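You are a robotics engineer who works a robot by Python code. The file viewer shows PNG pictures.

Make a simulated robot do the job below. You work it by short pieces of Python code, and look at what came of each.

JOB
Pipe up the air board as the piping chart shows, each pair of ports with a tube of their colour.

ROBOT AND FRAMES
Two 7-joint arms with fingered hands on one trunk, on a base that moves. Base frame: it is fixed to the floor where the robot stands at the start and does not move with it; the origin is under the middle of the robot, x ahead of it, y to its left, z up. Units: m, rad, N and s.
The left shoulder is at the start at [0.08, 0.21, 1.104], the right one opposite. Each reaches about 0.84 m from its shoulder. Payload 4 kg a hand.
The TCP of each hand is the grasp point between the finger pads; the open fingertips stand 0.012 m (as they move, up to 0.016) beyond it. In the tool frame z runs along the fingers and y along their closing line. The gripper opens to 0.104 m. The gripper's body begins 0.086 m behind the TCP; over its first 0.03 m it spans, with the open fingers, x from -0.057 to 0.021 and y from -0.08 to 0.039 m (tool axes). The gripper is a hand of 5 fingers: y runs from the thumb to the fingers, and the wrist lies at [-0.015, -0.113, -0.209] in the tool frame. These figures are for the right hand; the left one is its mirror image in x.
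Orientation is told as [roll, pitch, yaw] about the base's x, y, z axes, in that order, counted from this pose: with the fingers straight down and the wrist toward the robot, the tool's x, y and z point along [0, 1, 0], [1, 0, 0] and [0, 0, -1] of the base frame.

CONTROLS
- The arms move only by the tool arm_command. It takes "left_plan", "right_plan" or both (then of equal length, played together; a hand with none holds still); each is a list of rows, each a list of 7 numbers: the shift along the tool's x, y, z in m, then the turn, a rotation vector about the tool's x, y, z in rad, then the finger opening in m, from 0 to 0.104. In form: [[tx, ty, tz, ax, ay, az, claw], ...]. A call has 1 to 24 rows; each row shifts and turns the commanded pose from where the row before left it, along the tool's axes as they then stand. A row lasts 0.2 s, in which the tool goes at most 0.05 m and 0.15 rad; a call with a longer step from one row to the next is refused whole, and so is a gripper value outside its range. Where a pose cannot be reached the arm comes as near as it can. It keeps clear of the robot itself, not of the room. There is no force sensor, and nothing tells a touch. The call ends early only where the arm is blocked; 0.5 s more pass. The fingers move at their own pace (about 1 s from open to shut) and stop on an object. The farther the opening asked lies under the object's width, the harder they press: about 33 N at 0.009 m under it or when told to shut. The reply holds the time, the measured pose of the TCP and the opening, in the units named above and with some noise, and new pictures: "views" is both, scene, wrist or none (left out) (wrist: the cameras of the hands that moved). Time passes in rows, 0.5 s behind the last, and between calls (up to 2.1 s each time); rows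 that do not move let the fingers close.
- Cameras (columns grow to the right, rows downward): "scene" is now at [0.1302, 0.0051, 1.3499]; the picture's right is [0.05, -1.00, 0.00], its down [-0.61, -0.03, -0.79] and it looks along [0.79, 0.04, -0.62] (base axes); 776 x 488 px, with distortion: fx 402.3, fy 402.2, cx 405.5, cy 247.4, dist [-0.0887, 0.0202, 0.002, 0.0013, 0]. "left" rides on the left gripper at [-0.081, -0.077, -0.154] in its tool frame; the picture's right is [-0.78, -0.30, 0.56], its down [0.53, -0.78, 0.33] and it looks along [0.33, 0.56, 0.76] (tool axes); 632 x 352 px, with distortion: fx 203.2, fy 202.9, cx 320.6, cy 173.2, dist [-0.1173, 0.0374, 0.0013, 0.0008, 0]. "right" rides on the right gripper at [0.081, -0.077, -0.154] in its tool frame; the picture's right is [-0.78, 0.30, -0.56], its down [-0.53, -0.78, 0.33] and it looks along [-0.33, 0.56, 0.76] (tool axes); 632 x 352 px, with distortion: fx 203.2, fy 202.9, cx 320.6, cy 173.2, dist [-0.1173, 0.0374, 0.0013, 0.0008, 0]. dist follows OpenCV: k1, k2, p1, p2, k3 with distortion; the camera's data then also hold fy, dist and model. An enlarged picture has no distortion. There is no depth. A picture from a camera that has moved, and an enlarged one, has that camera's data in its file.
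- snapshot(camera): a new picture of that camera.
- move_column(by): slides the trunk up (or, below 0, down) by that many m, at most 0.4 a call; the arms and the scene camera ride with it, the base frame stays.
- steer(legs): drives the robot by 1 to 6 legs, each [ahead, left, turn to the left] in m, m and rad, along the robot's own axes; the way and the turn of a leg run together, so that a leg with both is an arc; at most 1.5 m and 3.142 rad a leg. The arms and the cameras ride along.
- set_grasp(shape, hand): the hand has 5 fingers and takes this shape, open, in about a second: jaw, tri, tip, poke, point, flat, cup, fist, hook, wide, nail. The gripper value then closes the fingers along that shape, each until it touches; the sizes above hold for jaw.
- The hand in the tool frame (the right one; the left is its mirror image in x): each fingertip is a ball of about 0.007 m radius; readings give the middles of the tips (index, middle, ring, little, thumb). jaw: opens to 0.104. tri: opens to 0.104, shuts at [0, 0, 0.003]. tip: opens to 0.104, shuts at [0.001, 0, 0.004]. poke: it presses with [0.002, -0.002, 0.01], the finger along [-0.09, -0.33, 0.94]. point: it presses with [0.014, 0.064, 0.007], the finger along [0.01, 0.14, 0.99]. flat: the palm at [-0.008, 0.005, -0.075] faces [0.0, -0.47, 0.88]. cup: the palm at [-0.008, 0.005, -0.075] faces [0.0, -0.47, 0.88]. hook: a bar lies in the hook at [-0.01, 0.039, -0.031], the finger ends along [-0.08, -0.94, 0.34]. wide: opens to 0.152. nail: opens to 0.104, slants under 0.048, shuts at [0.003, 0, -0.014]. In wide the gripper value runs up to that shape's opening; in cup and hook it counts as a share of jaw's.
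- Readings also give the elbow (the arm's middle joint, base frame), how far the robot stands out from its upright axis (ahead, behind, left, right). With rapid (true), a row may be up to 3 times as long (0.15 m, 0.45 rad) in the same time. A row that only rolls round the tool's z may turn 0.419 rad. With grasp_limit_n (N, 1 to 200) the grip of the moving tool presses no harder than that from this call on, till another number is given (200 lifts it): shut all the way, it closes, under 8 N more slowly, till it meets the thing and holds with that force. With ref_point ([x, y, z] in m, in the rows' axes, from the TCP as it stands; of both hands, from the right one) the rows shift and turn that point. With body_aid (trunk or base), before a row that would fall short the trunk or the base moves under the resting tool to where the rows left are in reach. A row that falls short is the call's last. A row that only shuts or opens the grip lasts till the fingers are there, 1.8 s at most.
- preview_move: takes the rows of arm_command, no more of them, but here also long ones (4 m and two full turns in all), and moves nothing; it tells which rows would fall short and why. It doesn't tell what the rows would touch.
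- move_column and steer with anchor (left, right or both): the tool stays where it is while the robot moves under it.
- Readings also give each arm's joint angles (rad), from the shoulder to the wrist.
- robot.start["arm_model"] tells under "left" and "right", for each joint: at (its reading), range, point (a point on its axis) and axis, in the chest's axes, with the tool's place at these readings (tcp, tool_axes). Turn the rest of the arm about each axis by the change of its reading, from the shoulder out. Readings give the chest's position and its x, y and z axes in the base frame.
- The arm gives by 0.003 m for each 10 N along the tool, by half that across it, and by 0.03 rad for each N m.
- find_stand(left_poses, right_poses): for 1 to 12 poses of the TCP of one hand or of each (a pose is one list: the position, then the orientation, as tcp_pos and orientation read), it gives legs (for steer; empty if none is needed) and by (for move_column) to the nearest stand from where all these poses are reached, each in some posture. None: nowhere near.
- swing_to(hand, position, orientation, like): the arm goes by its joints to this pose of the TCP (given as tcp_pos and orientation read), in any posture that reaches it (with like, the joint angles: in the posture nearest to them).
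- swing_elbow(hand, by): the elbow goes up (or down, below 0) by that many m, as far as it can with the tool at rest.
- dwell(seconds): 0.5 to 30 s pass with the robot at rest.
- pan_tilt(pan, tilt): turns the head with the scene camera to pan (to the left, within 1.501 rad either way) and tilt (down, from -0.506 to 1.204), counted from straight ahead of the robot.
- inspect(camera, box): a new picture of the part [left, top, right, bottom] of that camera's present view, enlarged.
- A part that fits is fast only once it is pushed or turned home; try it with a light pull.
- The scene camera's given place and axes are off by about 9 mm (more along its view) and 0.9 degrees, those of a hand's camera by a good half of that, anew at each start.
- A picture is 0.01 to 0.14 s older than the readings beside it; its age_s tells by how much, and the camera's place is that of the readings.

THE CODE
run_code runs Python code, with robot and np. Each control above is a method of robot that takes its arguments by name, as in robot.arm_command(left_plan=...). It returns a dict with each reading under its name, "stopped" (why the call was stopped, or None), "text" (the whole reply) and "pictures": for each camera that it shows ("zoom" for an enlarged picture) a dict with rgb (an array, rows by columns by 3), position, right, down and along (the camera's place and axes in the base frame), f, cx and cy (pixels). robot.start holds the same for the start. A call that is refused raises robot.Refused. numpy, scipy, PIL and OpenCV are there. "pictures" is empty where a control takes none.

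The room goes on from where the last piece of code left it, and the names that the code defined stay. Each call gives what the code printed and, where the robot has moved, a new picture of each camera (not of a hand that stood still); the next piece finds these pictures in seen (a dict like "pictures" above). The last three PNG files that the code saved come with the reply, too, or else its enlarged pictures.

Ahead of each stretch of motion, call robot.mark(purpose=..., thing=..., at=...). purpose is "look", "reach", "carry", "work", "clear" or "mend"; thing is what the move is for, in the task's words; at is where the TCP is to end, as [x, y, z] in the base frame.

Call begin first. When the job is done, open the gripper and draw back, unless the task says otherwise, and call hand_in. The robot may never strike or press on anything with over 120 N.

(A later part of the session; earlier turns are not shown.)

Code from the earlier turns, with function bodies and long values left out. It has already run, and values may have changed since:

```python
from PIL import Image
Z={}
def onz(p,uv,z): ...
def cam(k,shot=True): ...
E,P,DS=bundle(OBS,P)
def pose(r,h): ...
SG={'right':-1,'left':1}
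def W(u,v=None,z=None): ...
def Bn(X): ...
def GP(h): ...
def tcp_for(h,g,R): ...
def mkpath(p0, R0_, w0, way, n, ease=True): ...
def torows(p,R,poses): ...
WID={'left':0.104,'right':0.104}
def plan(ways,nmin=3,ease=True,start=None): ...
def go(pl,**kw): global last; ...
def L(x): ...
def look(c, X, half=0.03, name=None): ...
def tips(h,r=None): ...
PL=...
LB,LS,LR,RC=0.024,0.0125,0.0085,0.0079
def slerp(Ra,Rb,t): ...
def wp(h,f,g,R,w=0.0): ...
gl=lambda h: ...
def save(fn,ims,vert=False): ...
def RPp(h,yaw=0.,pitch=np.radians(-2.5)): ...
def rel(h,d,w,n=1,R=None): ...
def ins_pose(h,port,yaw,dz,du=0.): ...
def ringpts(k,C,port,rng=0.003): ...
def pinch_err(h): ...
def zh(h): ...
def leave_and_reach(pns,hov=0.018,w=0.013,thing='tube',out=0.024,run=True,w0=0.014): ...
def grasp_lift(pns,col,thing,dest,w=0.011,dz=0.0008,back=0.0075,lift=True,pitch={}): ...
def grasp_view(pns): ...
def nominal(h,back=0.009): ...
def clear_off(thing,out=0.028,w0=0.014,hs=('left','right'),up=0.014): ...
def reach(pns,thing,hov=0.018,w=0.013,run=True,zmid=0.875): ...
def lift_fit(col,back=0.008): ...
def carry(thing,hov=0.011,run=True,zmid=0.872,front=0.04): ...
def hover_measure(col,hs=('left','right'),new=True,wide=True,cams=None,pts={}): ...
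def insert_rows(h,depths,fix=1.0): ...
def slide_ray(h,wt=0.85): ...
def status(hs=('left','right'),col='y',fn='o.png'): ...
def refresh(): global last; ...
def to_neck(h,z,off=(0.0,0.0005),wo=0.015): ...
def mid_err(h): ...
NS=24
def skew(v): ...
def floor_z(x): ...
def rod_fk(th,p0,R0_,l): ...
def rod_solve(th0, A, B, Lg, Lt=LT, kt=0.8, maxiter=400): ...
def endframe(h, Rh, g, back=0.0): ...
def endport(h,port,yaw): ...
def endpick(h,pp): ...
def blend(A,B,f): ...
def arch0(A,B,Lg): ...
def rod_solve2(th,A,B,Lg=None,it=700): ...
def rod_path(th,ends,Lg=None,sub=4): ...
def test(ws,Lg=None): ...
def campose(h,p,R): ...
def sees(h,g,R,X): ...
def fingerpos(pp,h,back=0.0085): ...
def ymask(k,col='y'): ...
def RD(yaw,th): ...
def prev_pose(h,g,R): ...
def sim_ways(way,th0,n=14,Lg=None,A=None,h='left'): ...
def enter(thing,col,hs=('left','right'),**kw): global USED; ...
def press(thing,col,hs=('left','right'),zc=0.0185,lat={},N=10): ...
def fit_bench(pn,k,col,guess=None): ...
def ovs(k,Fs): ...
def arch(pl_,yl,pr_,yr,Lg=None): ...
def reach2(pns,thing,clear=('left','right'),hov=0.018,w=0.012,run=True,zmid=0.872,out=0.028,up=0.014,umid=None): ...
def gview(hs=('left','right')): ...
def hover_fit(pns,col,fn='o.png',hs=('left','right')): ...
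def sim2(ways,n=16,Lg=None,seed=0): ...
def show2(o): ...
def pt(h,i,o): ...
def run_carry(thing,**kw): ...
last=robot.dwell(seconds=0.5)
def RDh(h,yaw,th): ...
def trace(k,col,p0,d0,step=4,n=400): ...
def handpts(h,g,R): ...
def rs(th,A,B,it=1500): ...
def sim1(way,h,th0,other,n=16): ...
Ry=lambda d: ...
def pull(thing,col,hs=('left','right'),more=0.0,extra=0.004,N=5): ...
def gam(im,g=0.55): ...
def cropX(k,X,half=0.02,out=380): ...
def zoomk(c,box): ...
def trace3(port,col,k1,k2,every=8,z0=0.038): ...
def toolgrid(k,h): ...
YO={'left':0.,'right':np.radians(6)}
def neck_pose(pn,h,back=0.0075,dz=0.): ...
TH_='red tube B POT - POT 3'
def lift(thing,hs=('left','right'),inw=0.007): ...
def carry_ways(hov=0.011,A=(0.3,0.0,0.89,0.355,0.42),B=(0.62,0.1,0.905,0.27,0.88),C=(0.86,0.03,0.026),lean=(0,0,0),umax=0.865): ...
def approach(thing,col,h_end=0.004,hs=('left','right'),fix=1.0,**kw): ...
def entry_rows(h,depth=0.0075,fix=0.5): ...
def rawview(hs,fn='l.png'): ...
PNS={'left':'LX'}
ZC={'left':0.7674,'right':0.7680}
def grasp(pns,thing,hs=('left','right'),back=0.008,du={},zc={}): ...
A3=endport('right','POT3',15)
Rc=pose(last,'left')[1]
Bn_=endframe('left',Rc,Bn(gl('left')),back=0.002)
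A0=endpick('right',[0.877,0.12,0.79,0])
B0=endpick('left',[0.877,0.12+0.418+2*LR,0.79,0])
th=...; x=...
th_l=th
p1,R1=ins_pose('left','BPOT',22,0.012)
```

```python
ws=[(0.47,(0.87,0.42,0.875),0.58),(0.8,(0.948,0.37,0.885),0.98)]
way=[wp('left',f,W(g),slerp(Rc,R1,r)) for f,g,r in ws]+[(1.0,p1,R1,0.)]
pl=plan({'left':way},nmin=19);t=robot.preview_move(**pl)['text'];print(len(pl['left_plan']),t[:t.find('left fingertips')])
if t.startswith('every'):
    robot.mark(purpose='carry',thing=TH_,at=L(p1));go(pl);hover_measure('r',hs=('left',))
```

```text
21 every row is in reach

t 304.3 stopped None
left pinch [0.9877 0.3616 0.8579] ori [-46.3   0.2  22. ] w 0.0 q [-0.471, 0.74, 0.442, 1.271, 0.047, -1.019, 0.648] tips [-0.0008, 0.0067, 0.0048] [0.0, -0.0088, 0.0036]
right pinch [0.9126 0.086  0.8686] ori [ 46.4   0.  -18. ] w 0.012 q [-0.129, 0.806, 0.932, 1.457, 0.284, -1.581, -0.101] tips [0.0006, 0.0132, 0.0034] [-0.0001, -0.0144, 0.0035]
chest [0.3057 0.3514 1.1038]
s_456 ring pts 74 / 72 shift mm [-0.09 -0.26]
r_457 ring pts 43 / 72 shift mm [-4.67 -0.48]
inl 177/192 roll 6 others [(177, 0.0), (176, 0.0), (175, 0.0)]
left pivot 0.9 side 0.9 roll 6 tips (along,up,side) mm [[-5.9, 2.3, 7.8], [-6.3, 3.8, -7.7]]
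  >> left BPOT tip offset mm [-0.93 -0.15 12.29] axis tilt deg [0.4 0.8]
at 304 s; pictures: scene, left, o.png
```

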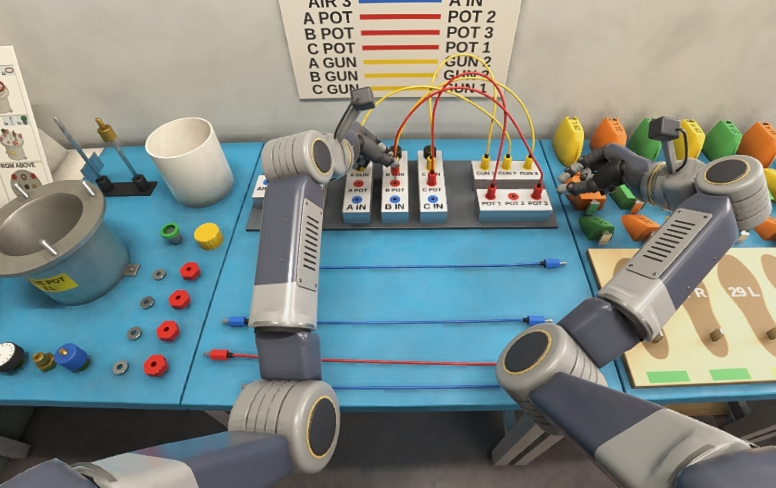

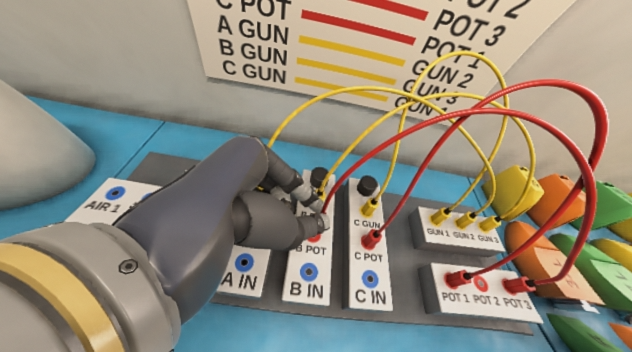

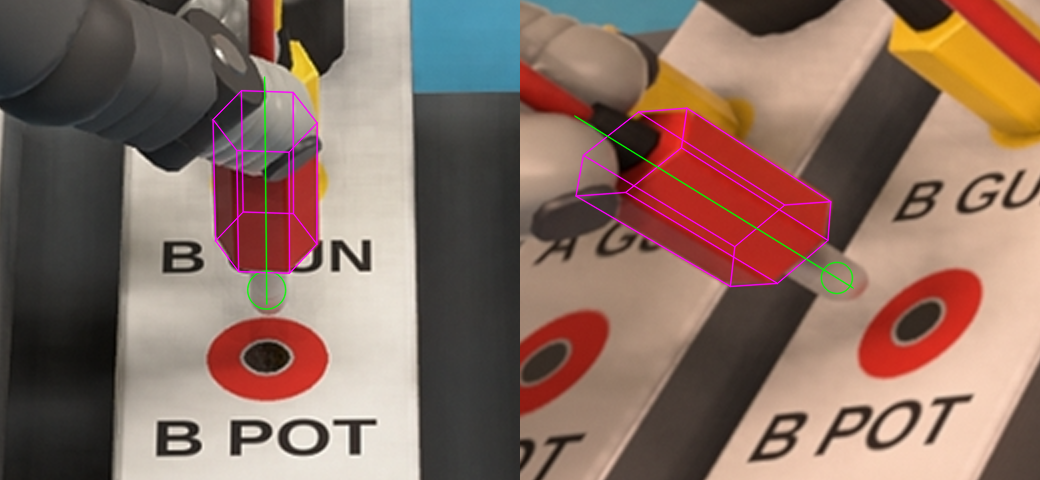

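```python
approach(TH_,'r',h_end=0.004,hs=('left',));print(pinch_err('left')*1000)
```

```text
t 305.3 stopped None
left pinch [0.9894 0.3624 0.8503] ori [-46.6   0.6  22. ] w 0.0 q [-0.466, 0.728, 0.447, 1.255, 0.063, -0.993, 0.637] tips [-0.0008, 0.0067, 0.0048] [0.0, -0.0088, 0.0036]
right pinch [0.9126 0.0861 0.8686] ori [ 46.4   0.  -18. ] w 0.012 q [-0.129, 0.806, 0.932, 1.457, 0.284, -1.581, -0.101] tips [0.0006, 0.0132, 0.0034] [-0.0001, -0.0144, 0.0035]
chest [0.3056 0.3514 1.1038]
s_458 ring pts 67 / 65 shift mm [-0.1  -0.21]
r_459 ring pts 42 / 64 shift mm [-4.49 -0.3 ]
inl 165/187 roll 5 others [(164, 0.0), (162, 0.0), (162, 0.0)]
left pivot 0.4 side 1.8 roll 5 tips (along,up,side) mm [[-6.1, 2.2, 8.3], [-6.9, 3.6, -7.2]]
  >> left BPOT tip offset mm [0.85 0.21 4.26] axis tilt deg [1.2 0.3]
[-0.6435  2.9347 47.5396]
at 305 s; pictures: scene, left, o.png
```

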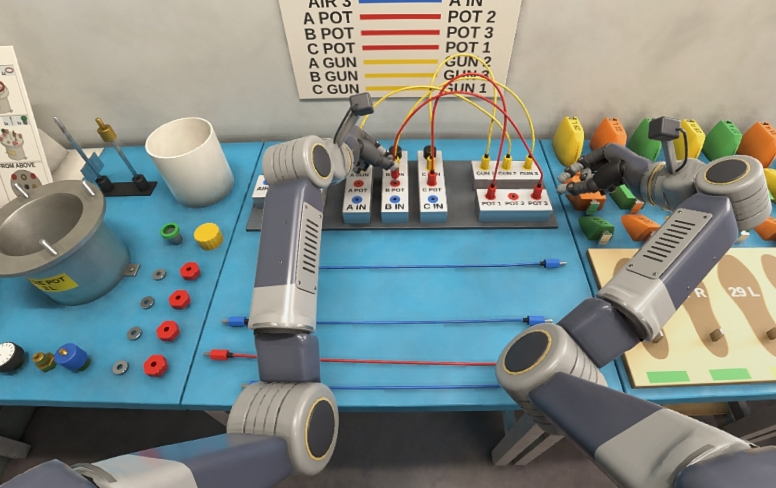

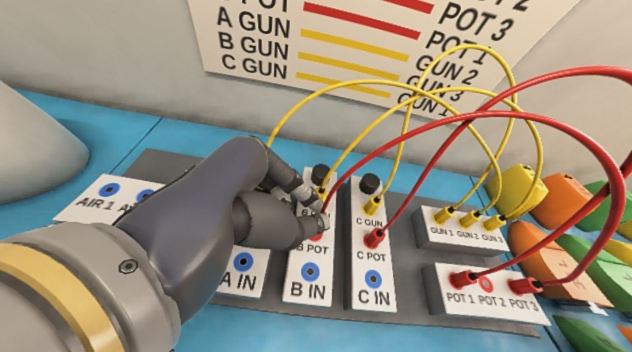

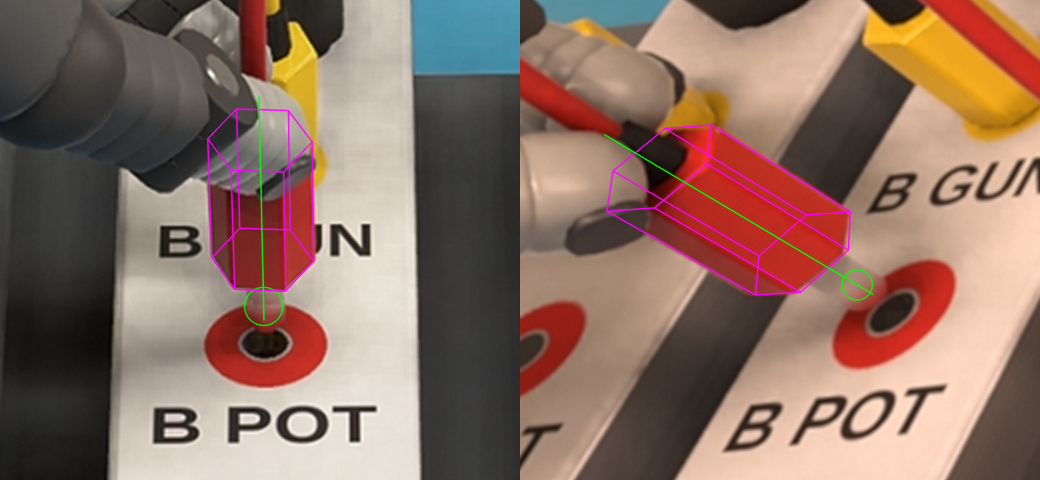

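```python
import inspect as _i
print(PL); print({k:Bn(v).round(4) for k,v in P.items()}); print(ZC,SG)
```

```text
{'L4': array([0.7844, 0.5622, 0.7671, 0.1348]), 'L5': array([ 0.7543,  0.5422,  0.7665, -0.0273]), 'R4': array([0.7835, 0.1308, 0.7668, 0.122 ]), 'R7': array([ 0.6866,  0.1066,  0.7691, -0.025 ]), 'L7': array([ 0.6938,  0.5381,  0.7664, -0.036 ]), 'R5': array([ 0.7499,  0.1099,  0.7666, -0.0161]), 'R6': array([ 0.7252,  0.1548,  0.7667, -0.0264]), 'LX': array([ 0.873 ,  0.4792,  0.7663, -0.1774]), 'L1': array([0.879 , 0.5705, 0.7679, 0.0091]), 'L2': array([0.8568, 0.5336, 0.7675, 0.0056]), 'R1': array([0.8785, 0.1383, 0.7685, 0.0047]), 'R2': array([ 0.8557,  0.1673,  0.7683, -0.0027]), 'L3': array([0.8284, 0.5383, 0.7675, 0.    ]), 'R3': array([0.8284, 0.1061, 0.7675, 0.0068]), 'L2o': array([ 0.8566,  0.5995,  0.7675, -0.003 ])}
{'AGUN': array([1.0313, 0.4266, 0.8022]), 'AIN': array([0.9474, 0.4266, 0.8021]), 'AIR1': array([0.9985, 0.5984, 0.8021]), 'AIR2': array([0.9983, 0.5564, 0.8022]), 'AIR3': array([0.9983, 0.5145, 0.8022]), 'APOT': array([0.9893, 0.4266, 0.8021]), 'BGUN': array([1.0312, 0.3586, 0.8022]), 'BIN': array([0.9473, 0.3587, 0.8022]), 'BPOT': array([0.9893, 0.3587, 0.8022]), 'CGUN': array([1.0312, 0.2907, 0.8022]), 'CIN': array([0.9472, 0.2908, 0.8022]), 'CPOT': array([0.9892, 0.2908, 0.8022]), 'GUN1': array([1.0333, 0.1868, 0.8022]), 'GUN2': array([1.0332, 0.1448, 0.8022]), 'GUN3': array([1.0333, 0.1027, 0.8021]), 'POT1': array([0.9532, 0.1869, 0.8022]), 'POT2': array([0.9531, 0.1449, 0.8022]), 'POT3': array([0.9532, 0.1029, 0.8022])}
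{'left': 0.7674, 'right': 0.768} {'right': -1, 'left': 1}
at 305 s; pictures: none, as the robot has not moved
```

```python
enter(TH_,'r',('left',))
```

```text
left commanded pinch-port mm [-0.6  2.9 35.8] uprighting [0.4 0.1 0. ]
t 306.6 stopped None
left pinch [0.9894 0.3622 0.8392] ori [-46.8   1.3  22. ] w 0.0 q [-0.464, 0.723, 0.449, 1.229, 0.072, -0.977, 0.637] tips [-0.0008, 0.0067, 0.0048] [-0.0012, -0.0089, 0.0039]
right pinch [0.9123 0.0861 0.8687] ori [ 46.4   0.  -18. ] w 0.012 q [-0.127, 0.806, 0.932, 1.456, 0.284, -1.581, -0.101] tips [0.0006, 0.0132, 0.0034] [-0.0001, -0.0144, 0.0035]
chest [0.305  0.3515 1.1038]
left pinch-port (read) mm [-0.5  2.2 36.8]
inl 167/199 roll 7 others [(163, 0.1), (155, 0.2), (151, 0.7)]
  >> BPOT gap mm 1.5 top leans (u,v) deg [ 0.6 -1.5] tip off [-0.1  0.1]
at 307 s; pictures: scene, left, o.png
```

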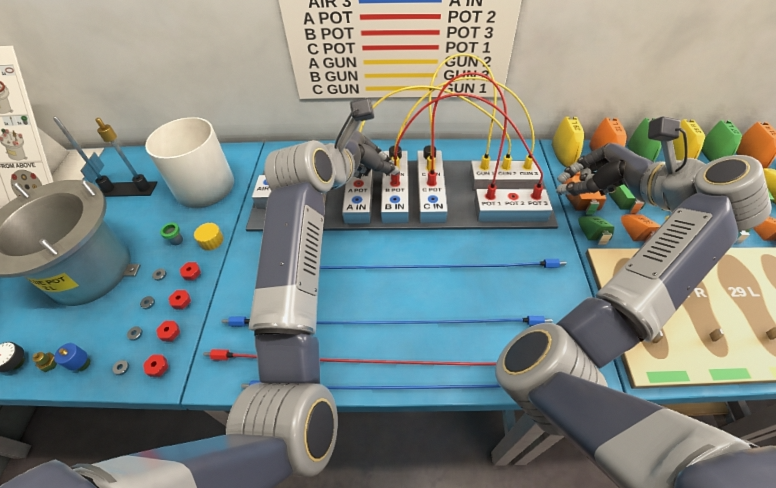

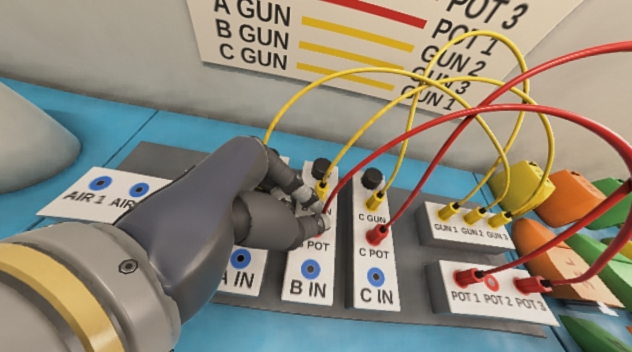

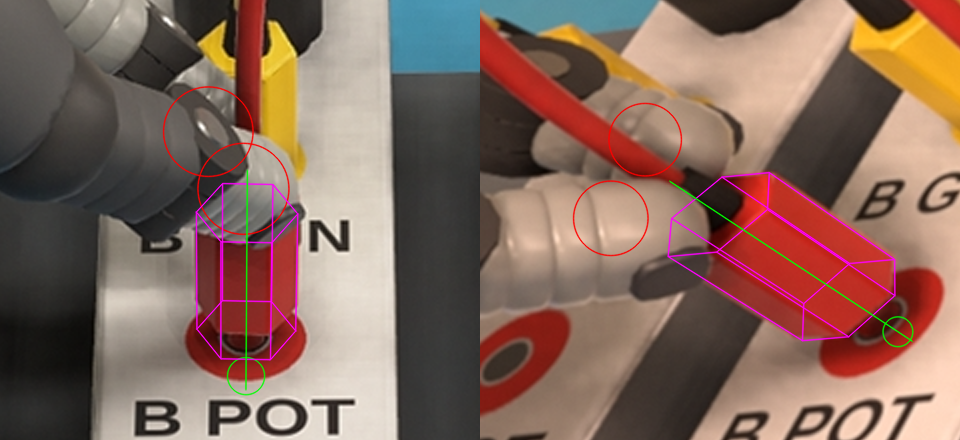

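```python
rawview(('left',))
```

```text
at 307 s; pictures: l.png
```

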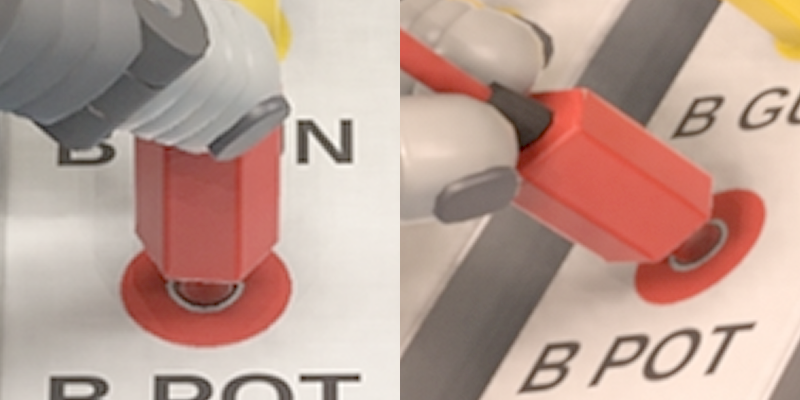

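```python
press(TH_,'r',('left',),zc=0.0175); rawview(('left',))
```

```text
t 308.2 stopped None
left pinch [0.9898 0.3638 0.8297] ori [-47.4   0.7  22.1] w 0.0 q [-0.461, 0.702, 0.452, 1.213, 0.094, -0.934, 0.621] tips [-0.0039, 0.0067, 0.0044] [-0.0012, -0.0087, 0.0038]
right pinch [0.9116 0.0872 0.8692] ori [ 46.4  -0.1 -18. ] w 0.012 q [-0.127, 0.806, 0.932, 1.452, 0.283, -1.58, -0.103] tips [0.0006, 0.0132, 0.0034] [-0.0001, -0.0144, 0.0035]
chest [0.3028 0.3522 1.1039]
left pinch-port (read) mm [ 0.3  3.  28.6]
inl 157/177 roll 5 others [(154, 0.6), (153, 0.5), (153, 0.6)]
  >> BPOT gap mm 0.3 top leans (u,v) deg [ 1.2 -2.5] tip off [-0.   0.5]
at 308 s; pictures: scene, left, o.png, l.png
```

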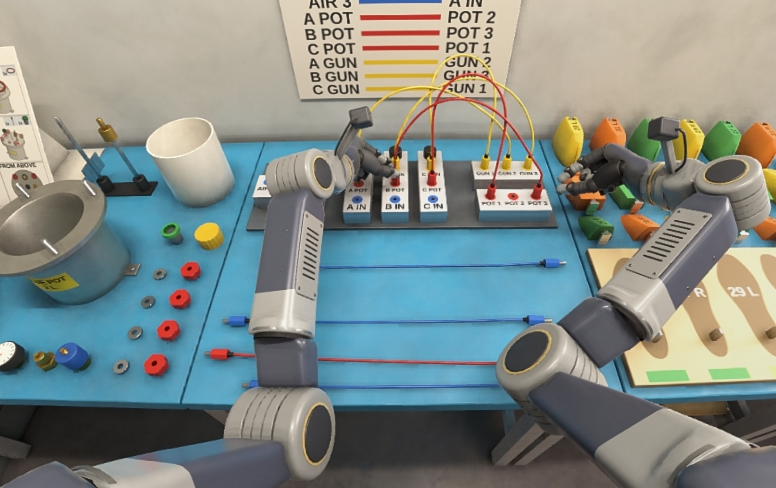

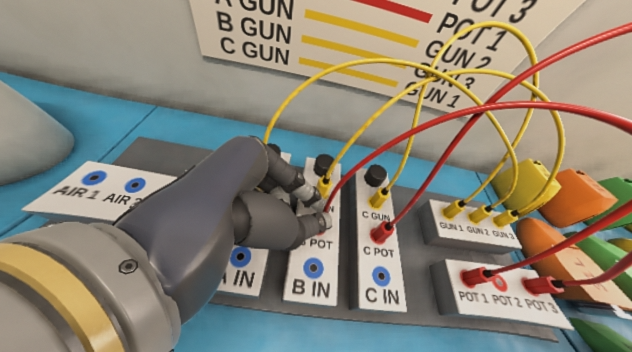

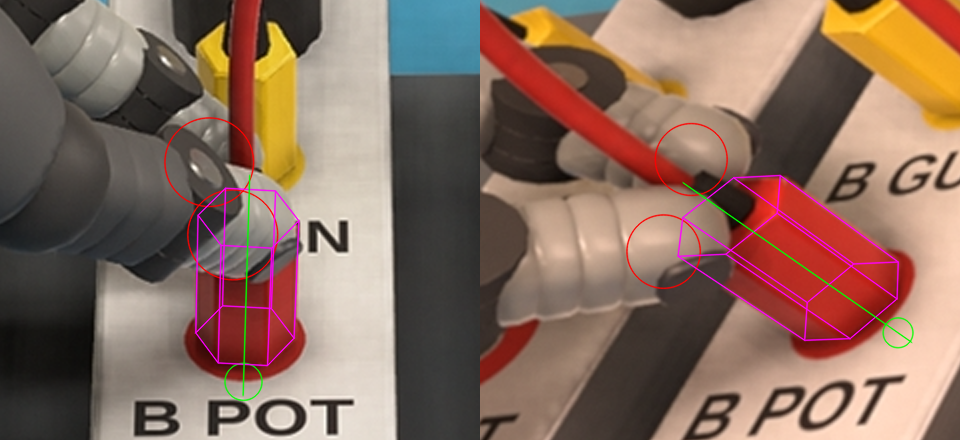

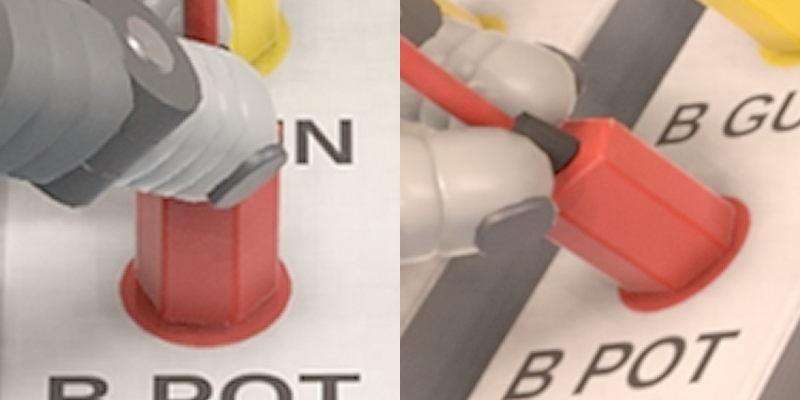

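```python
pull(TH_,'r',('left',),more=0.002,N=6); rawview(('left',))
```

```text
t 309.8 stopped None
left pinch [0.9897 0.3634 0.8349] ori [-46.4   1.4  22. ] w 0.0 q [-0.461, 0.716, 0.449, 1.227, 0.073, -0.976, 0.635] tips [-0.0021, 0.0033, 0.0047] [0.0004, -0.0044, 0.0017]
right pinch [0.9142 0.0866 0.8695] ori [ 46.4   0.  -18. ] w 0.012 q [-0.129, 0.806, 0.932, 1.457, 0.284, -1.583, -0.101] tips [0.0006, 0.0132, 0.0034] [-0.0001, -0.0144, 0.0035]
chest [0.3061 0.3532 1.1043]
left pinch-port (read) mm [-0.1  4.5 33.2]
inl 184/222 roll 6 others [(180, 0.1), (155, 2.8), (152, 2.9)]
  >> BPOT gap mm -0.5 top leans (u,v) deg [ 0.7 -3.2] tip off [-0.3  0.1]
at 310 s; pictures: scene, left, o.png, l.png
```

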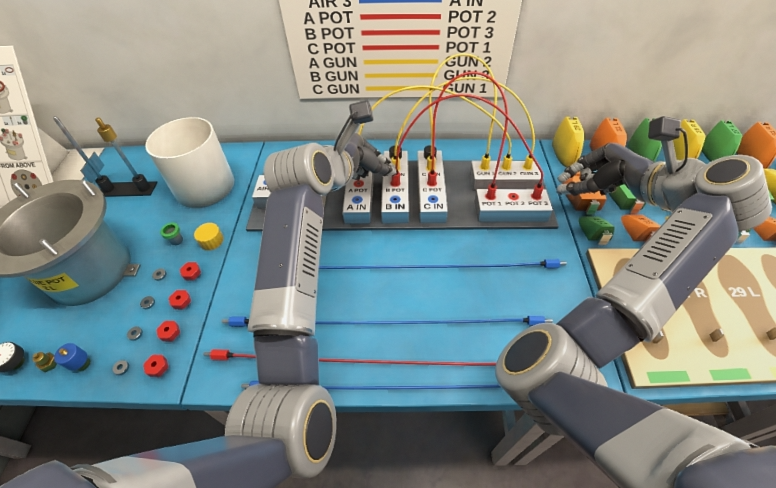

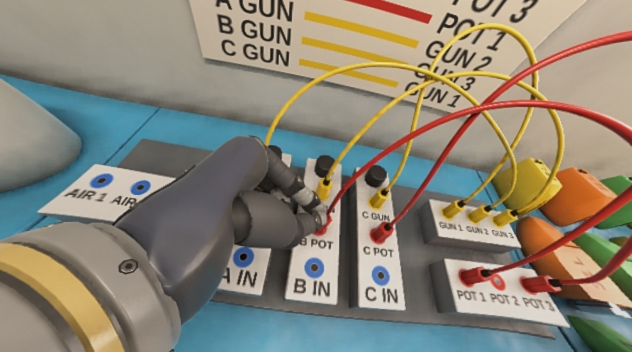

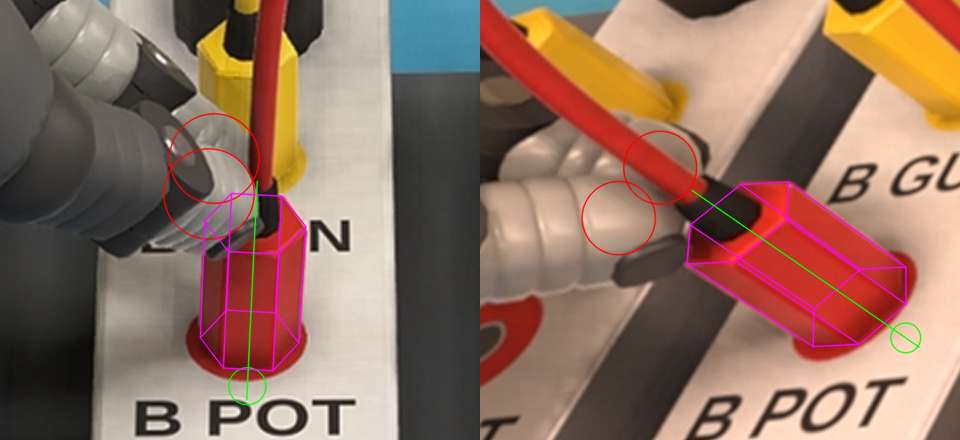

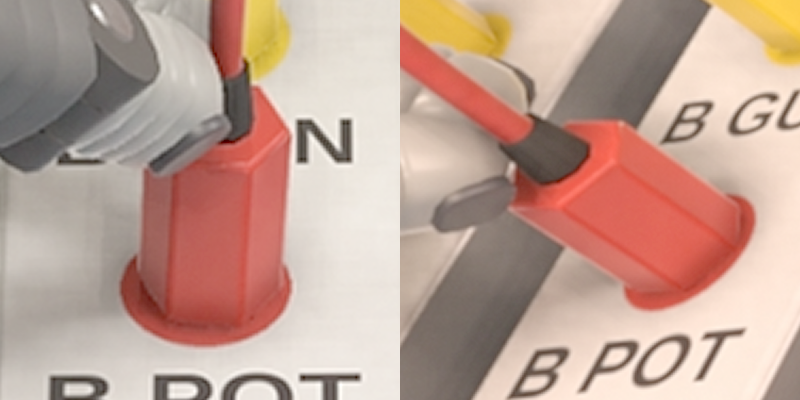

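```python
YO={'left':0.,'right':0.}
k=look('scene',W(0.668,0.605,0.7675),0.05); F=fit_bench('L8',k,'r',guess=(0.668,0.60))
k2=look('scene',W(0.662,0.22,0.7675),0.07)
save('o.png',[ovs(k,[F]),Z[k2]['rgb']],vert=True)
```

```text
L8 [0.6689 0.6014 0.7675 0.0226]
at 310 s; pictures: o.png
```

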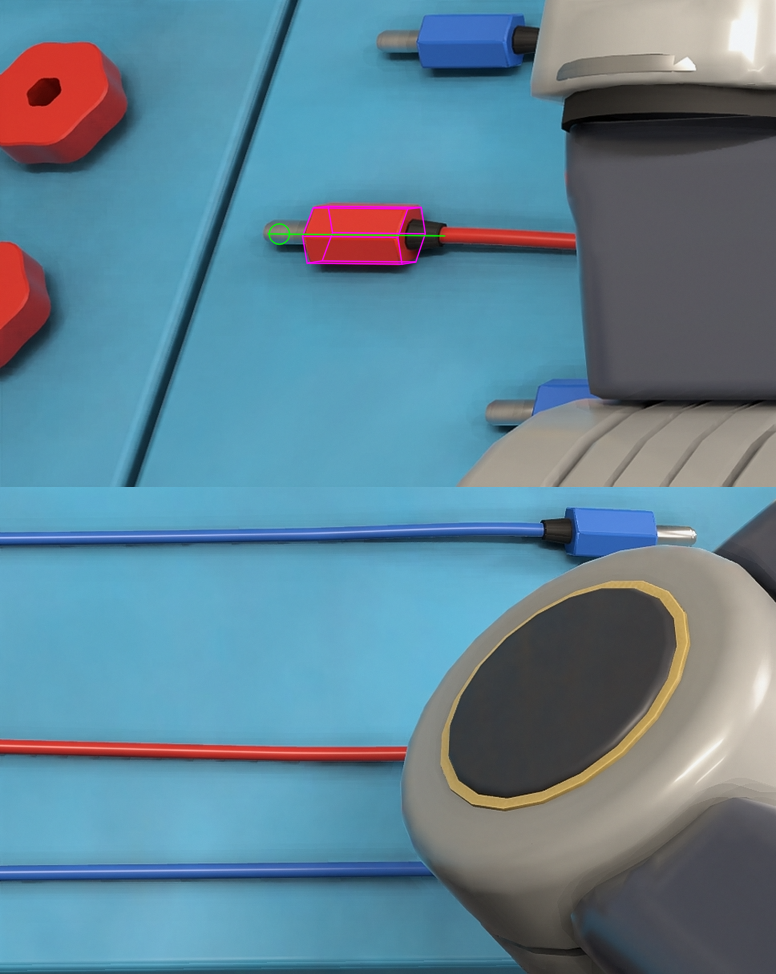

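```python
C=cam(k2)
a=Bn(onz(C,(2,259),0.763));b=Bn(onz(C,(400,266),0.763));print(a,b)
s=(b[0]-a[0])/(b[1]-a[1]);vR=0.6014-0.432;uR=b[0]+s*(vR-b[1]);print(s,uR,vR)
PL['R8']=np.array([uR,vR,0.7675,-s])
PNS={'left':'L8','right':'R8'};TH_='red tube A POT - POT 2'
pl=reach2(PNS,TH_,clear=('left',),w=0.011,umid=0.84,run=False)
```

```text
[0.6589 0.3268 0.763 ] [0.6557 0.2152 0.763 ]
0.028824851588344833 0.6543970166647922 0.16940000000000005
22
every row is in reach
at 310 s; pictures: scene
```

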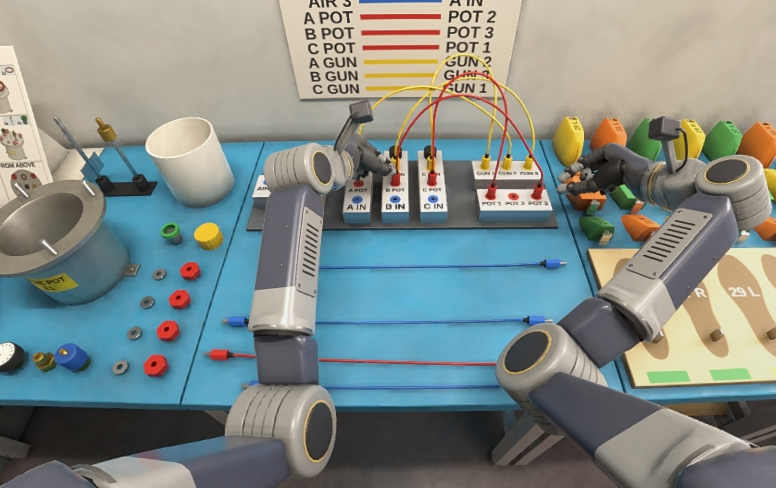

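```python
r=reach2(PNS,TH_,clear=('left',),w=0.011,umid=0.84)
hover_fit(PNS,'r')
```

```text
22
every row is in reach

t 315.1 stopped None
left pinch [0.6676 0.5918 0.7852] ori [43.7 -1.  -1.1] w 0.0112 q [-0.497, -0.173, -0.063, 2.147, -0.916, -1.566, 0.077] tips [-0.0016, 0.0123, 0.0042] [-0.0001, -0.0128, 0.0028]
right pinch [0.6538 0.1774 0.7858] ori [-44.1  -0.9  -1.8] w 0.012 q [-0.887, -0.028, 0.056, 2.03, -1.026, -1.833, 0.22] tips [0.0006, 0.0132, 0.0034] [-0.0001, -0.0144, 0.0035]
chest [0.3042 0.3521 1.1039]
inl 49/50 roll -0 others [(45, 0.7), (44, 0.9), (44, 0.9)]
inl 31/42 roll 1 others [(27, 0.2), (25, 0.0), (23, 0.2)]
L8 [0.6687 0.6016 0.7673 0.0358] scene [0.6695 0.6015 0.7675] slide 0.999
inl 78/80 roll 4 others [(73, 0.0), (72, 0.0), (72, 0.0)]
inl 26/36 roll -1 others [(21, 0.2), (20, 0.2), (19, 0.1)]
R8 [ 0.6532  0.17    0.7665 -0.0387] scene [0.6528 0.17   0.7675] slide 0.998
at 315 s; pictures: scene, right, left, o.png
```

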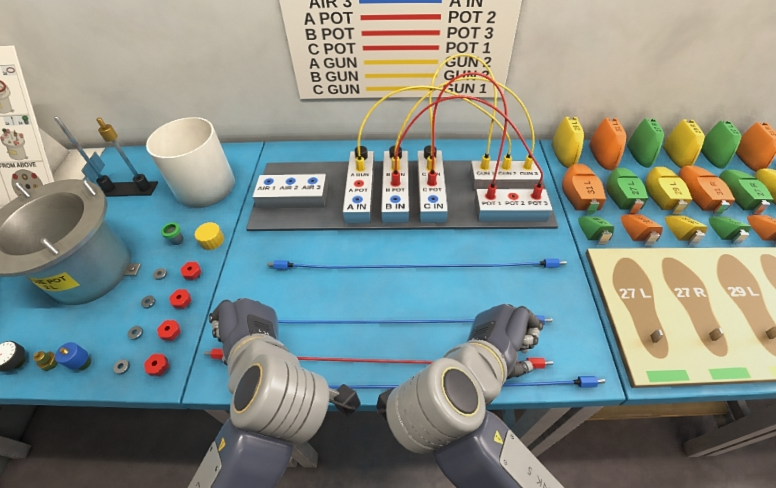

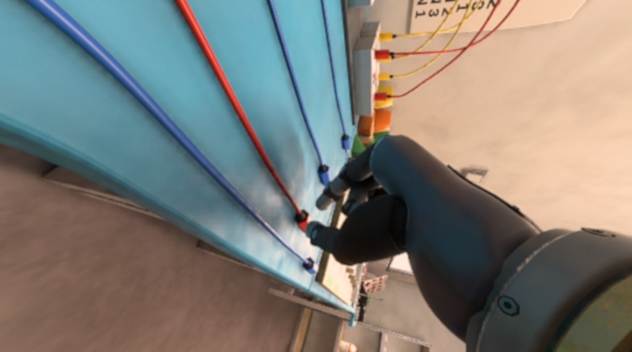

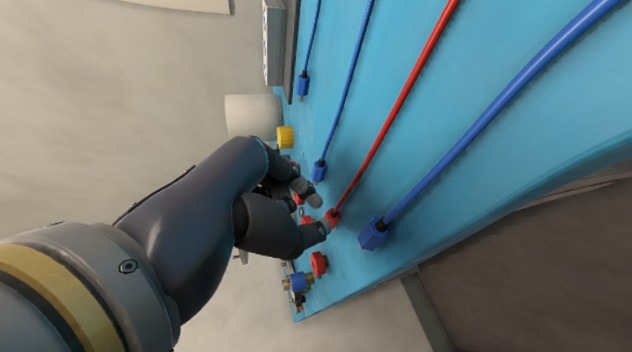

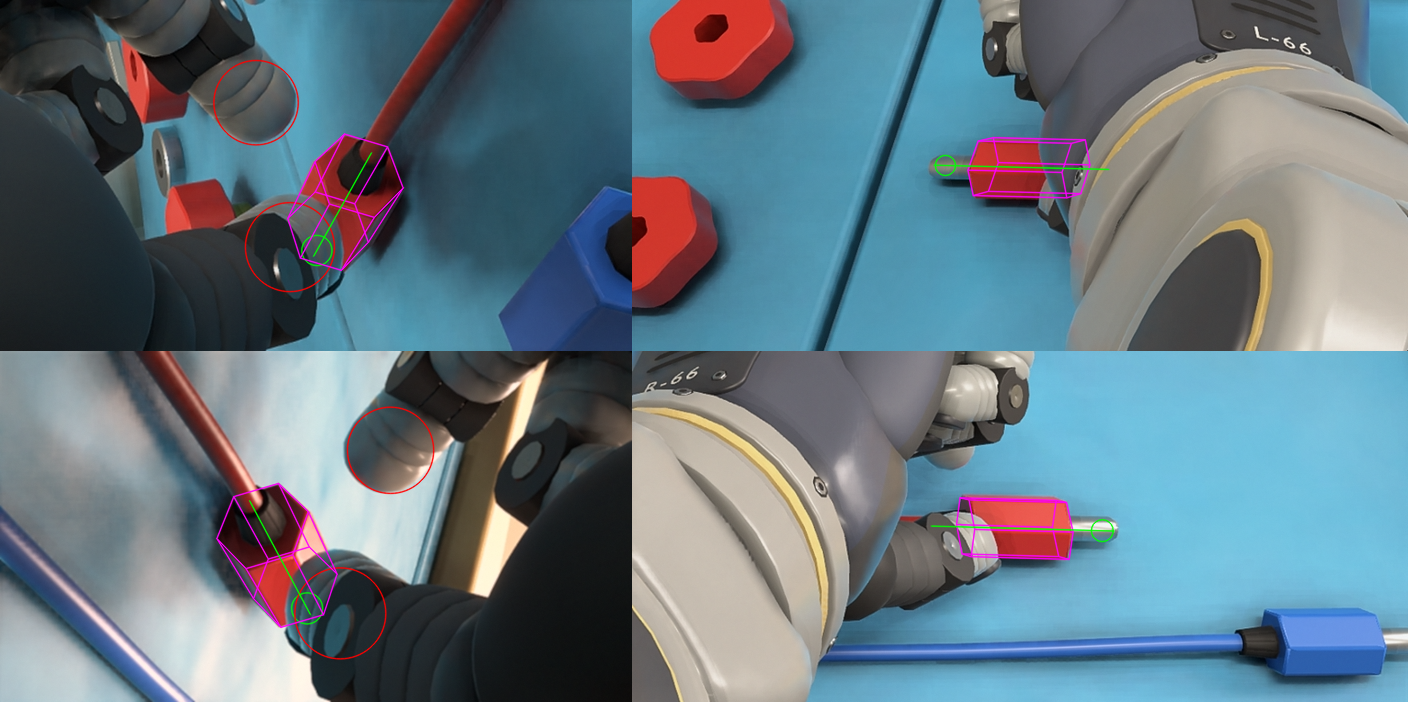

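```python
ZC={'left':0.7678,'right':0.7679}
def grasp(pns,thing,hs=('left','right'),back=0.008,du={},zc={}):
    pl={};gs={}
    for h in hs:
        pp=PL[pns[h]];side=SG[h];R=RPp(h,-side*pp[3]+YO[h],np.radians(-1));w=WID[h]
        g=fingerpos(pp,h,back)+W(du.get(h,0),0,0);g[2]=zc.get(h,ZC[h]);gs[h]=g
        p,R0c=pose(last,h)
        ps=mkpath(p,R0c,w,[wp(h,0.45,g+[0,0,0.010],slerp(R0c,R,0.9),w),wp(h,1.0,g,R,w)],4)
        rows=torows(p,R0c,ps)+[[0.]*7,[0.]*7]
        pl[h+'_plan']=rows
    robot.mark(purpose='reach',thing=thing,at=L(gs[hs[-1]]))
    r=go(pl,grasp_limit_n=5)
    for h in gs: print(h,'off target mm',(Bn(gl(h)-gs[h])*1000).round(1),'tips apart',round(np.linalg.norm(np.subtract(*tips(h)))*1000,1),'w',last[h+'_gripper_width'])
    gview(hs)
kb=look('scene',[P['APOT'],P['POT3']+[0,0,0.02]],0.03)
Image.fromarray(Z[kb]['rgb']).save('b.png')
PL['L8'][3]=0.029;PL['R8'][3]=-0.033
grasp(PNS,TH_)
```

```text
t 317.2 stopped None
left pinch [0.6692 0.5927 0.7678] ori [43.8 -1.2 -1.8] w 0.0 q [-0.492, -0.209, -0.056, 2.114, -0.911, -1.503, 0.12] tips [-0.001, 0.007, 0.0052] [0.0, -0.01, 0.0034]
right pinch [0.6545 0.1774 0.7696] ori [-44.2  -1.4  -1.8] w 0.0 q [-0.887, -0.059, 0.049, 1.991, -1.016, -1.798, 0.29] tips [0.0009, 0.0067, 0.005] [-0.0007, -0.0092, 0.004]
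chest [0.3039 0.3522 1.1039]
left off target mm [ 0.7 -0.9  0. ] tips apart 17.1 w 0.0
right off target mm [ 1.  -0.6  1.7] tips apart 16.0 w 0.0
at 317 s; pictures: scene, right, left, b.png, o.png
```

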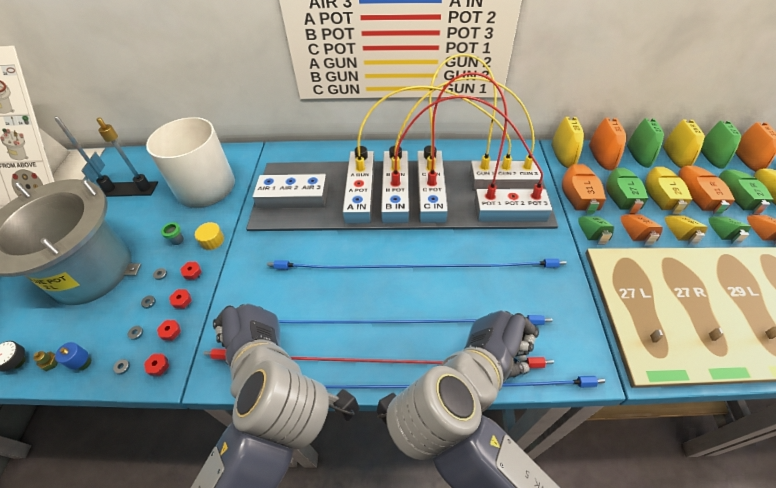

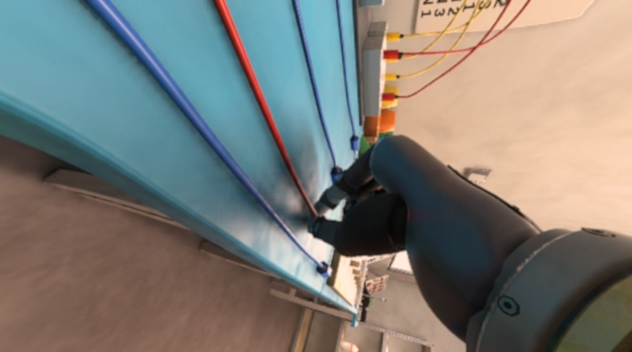

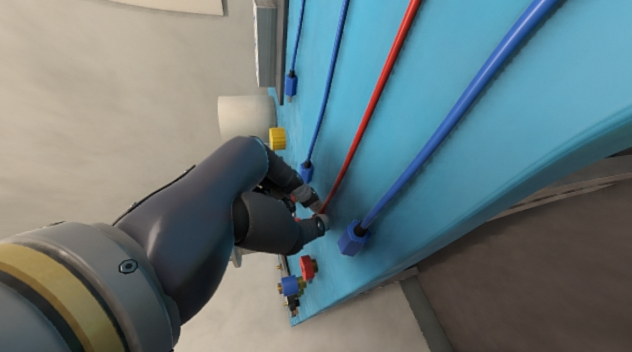

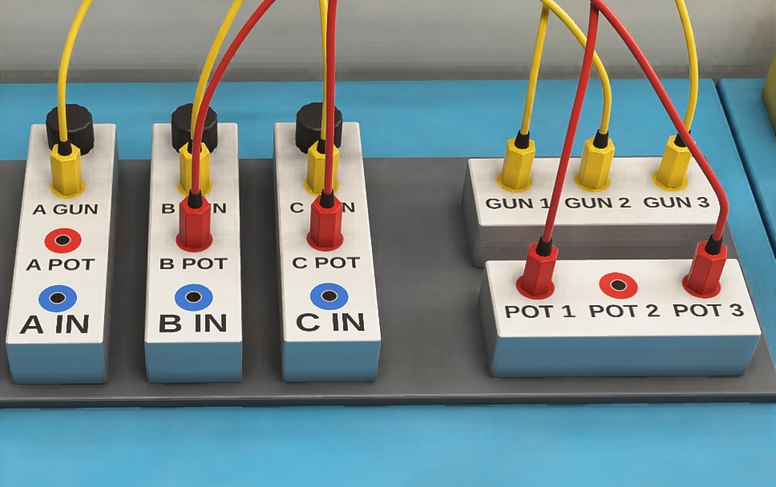

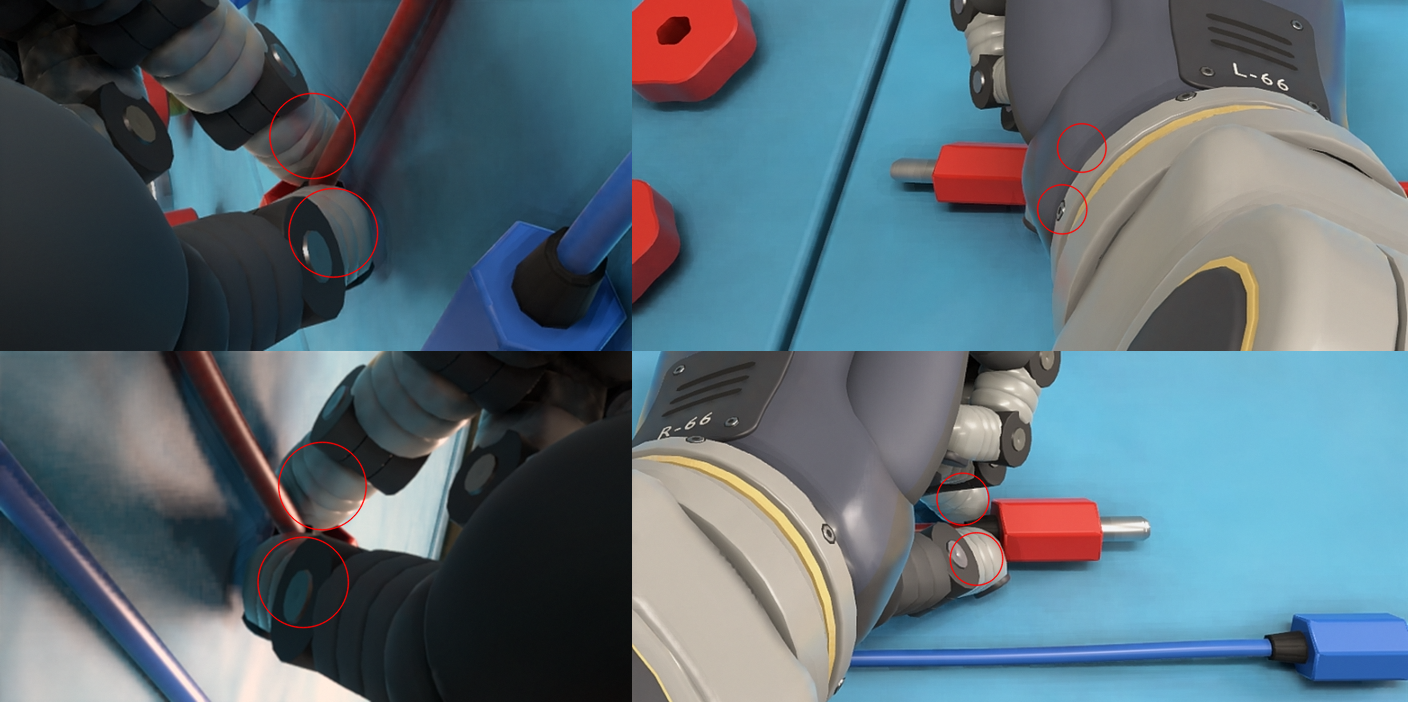

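```python
lift(TH_)
```

```text
t 319.1 stopped None
left pinch [0.6694 0.5877 0.79  ] ori [44.2 -1.  -1.6] w 0.0 q [-0.503, -0.154, -0.075, 2.149, -0.925, -1.585, 0.058] tips [-0.0015, 0.0057, 0.0048] [0.0003, -0.0112, 0.003]
right pinch [0.6553 0.1849 0.7899] ori [-44.2  -1.4  -1.8] w 0.0 q [-0.89, -0.002, 0.04, 2.018, -1.04, -1.85, 0.22] tips [0.0009, 0.0067, 0.005] [-0.0007, -0.0092, 0.004]
chest [0.3043 0.3522 1.1039]
[17.1, 16.0] span 0.4029902650377406
at 319 s; pictures: scene, right, left, o.png
```

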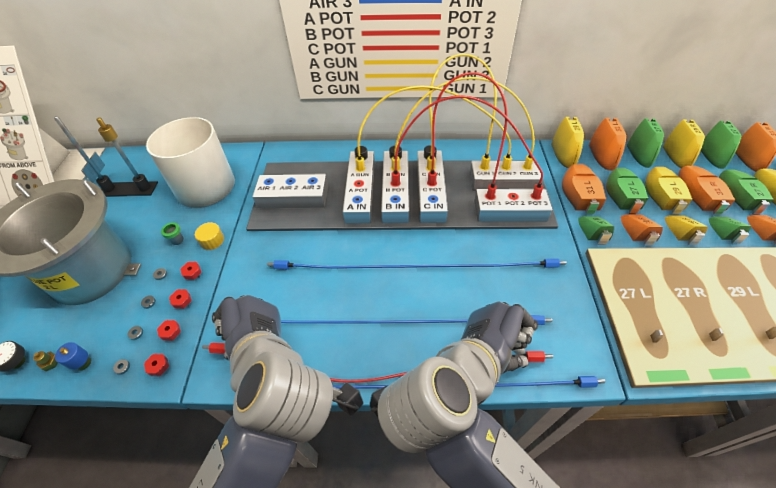

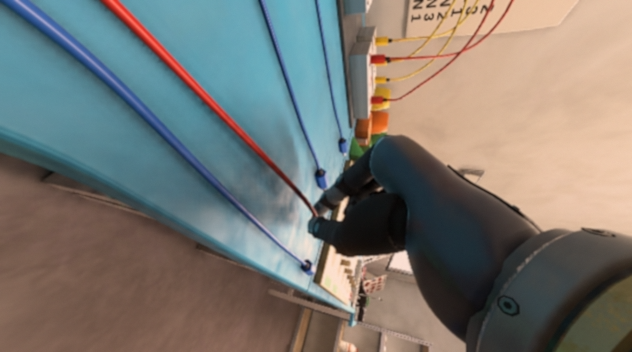

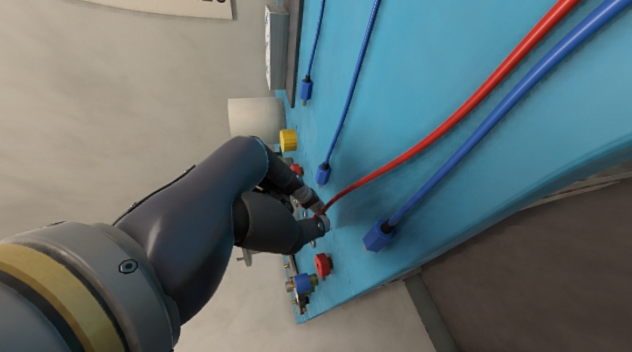

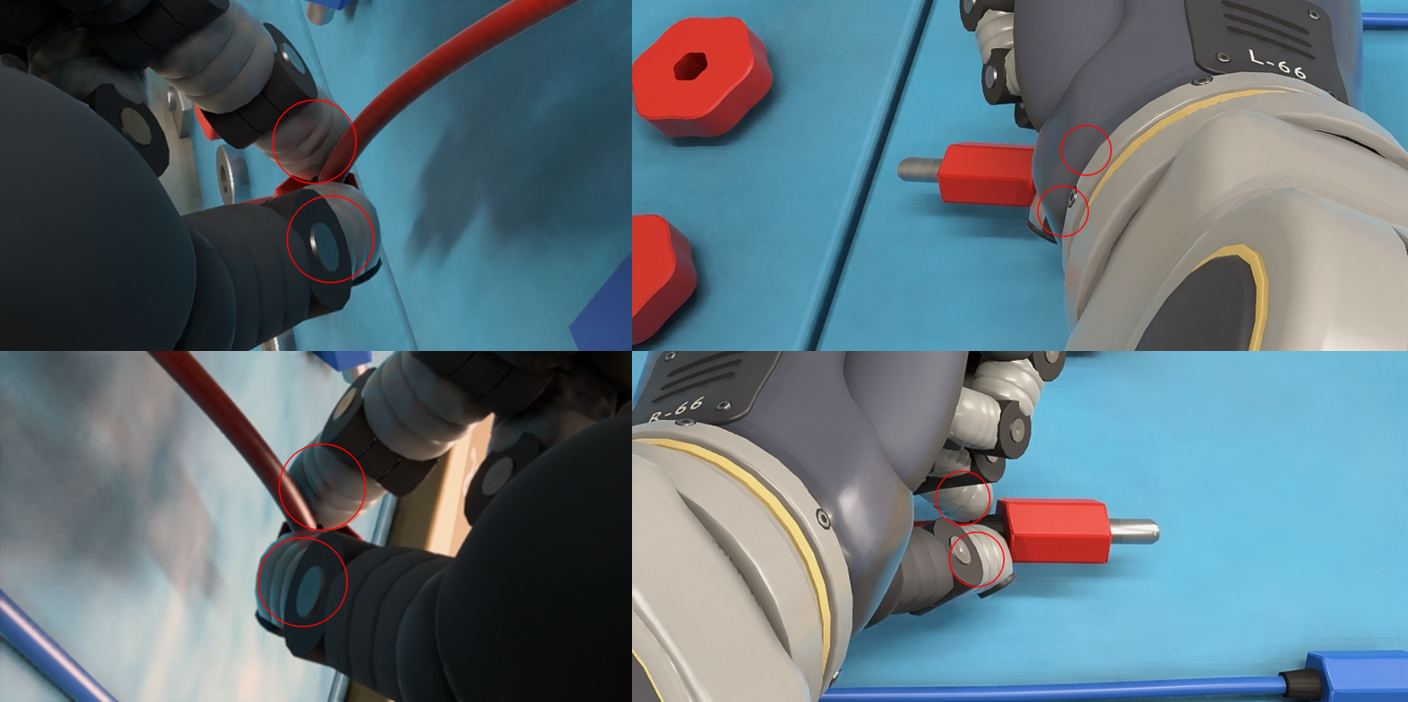

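```python
nominal('left',0.0065);nominal('right',0.0065)
TGT={'left':('APOT',20),'right':('POT2',52)}
ways=carry_ways();show2(sim2(ways))
pl=plan(ways,nmin=16);print(len(pl['left_plan']))
```

```text
   bend   7  12  16  17  16  11   7   4   3   3   3   4   5   7   7   7   7
   side   5   2   1   2   7  10   9   6   4   2   1   2   4   5   6   6   6
  mid u  71  69  68  70  73  76  75  74  72  72  72  76  83  91  94  96  97
  mid z  76  76  78  80  84  90  96 100 102 103 104 104 103 101 100  99  98
  low z   0   0   0   0   0   0   0   0   0   0   0   0   0  89  88  87  86
 hand u  66  66  66  66  66  66  66  67  68  68  69  74  83  91  94  96  97
 hand z  79  82  85  87  88  89  90  90  90  91  91  90  90  89  88  87  86
   span  40  39  38  37  36  35  33  31  29  28  27  27  28  28  29  29  29
38
at 319 s; pictures: none, as the robot has not moved
```

```python
kw=dict(A=(0.28,0.16,0.885,0.355,0.42),B=(0.58,0.5,0.905,0.28,0.88),C=(0.86,0.03,0.026),umax=0.84)
ways=carry_ways(**kw);show2(sim2(ways))
pl=plan(ways,nmin=16);print(len(pl['left_plan']))
t=robot.preview_move(**pl)['text'];print(t[:t.find('left fingertips')])
# room of the right hand at POT 2
for yaw in (40,46,52,58,64):
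    p1,R1=ins_pose('right','POT2',yaw,-0.018)
    print(yaw,[ (Bn(p1+R1@np.array(t)-P['POT3'])*1000).round(0).tolist() for t in last['right_fingertips']],{n:(v[0]*100).round(1).tolist() for n,v in handpts('right',p1+R1@GP('right'),R1).items()})
```

```text
bend   7  12  16  17  15  10   6   4   4   4   4   5   6   7   7   7   7
   side   5   3   1   3   8  10   7   4   2   1   2   3   4   6   6   6   6
  mid u  71  70  70  73  79  81  82  81  82  83  85  87  90  92  94  96  97
  mid z  76  76  78  80  85  92  98 101 103 103 104 103 102 101 100  99  98
  low z   0   0   0   0   0   0   0   0   0   0   0   0  90  89  88  87  86
 hand u  66  67  68  69  70  72  74  76  78  81  84  87  90  92  94  96  97
 hand z  79  82  85  87  88  89  90  90  90  91  91  90  90  89  88  87  86
   span  40  39  38  37  36  34  33  31  30  28  28  28  28  29  29  29  29
27
Traceback (most recent call last):
  File "code221", line 4, in <module>
    t=robot.preview_move(**pl)['text'];print(t[:t.find('left fingertips')])
      ~~~~~~~~~~~~~~~~~~^^^^^^
Refused: the rows must be a list of 1 to 24 entries
at 319 s; pictures: none, as the robot has not moved
```

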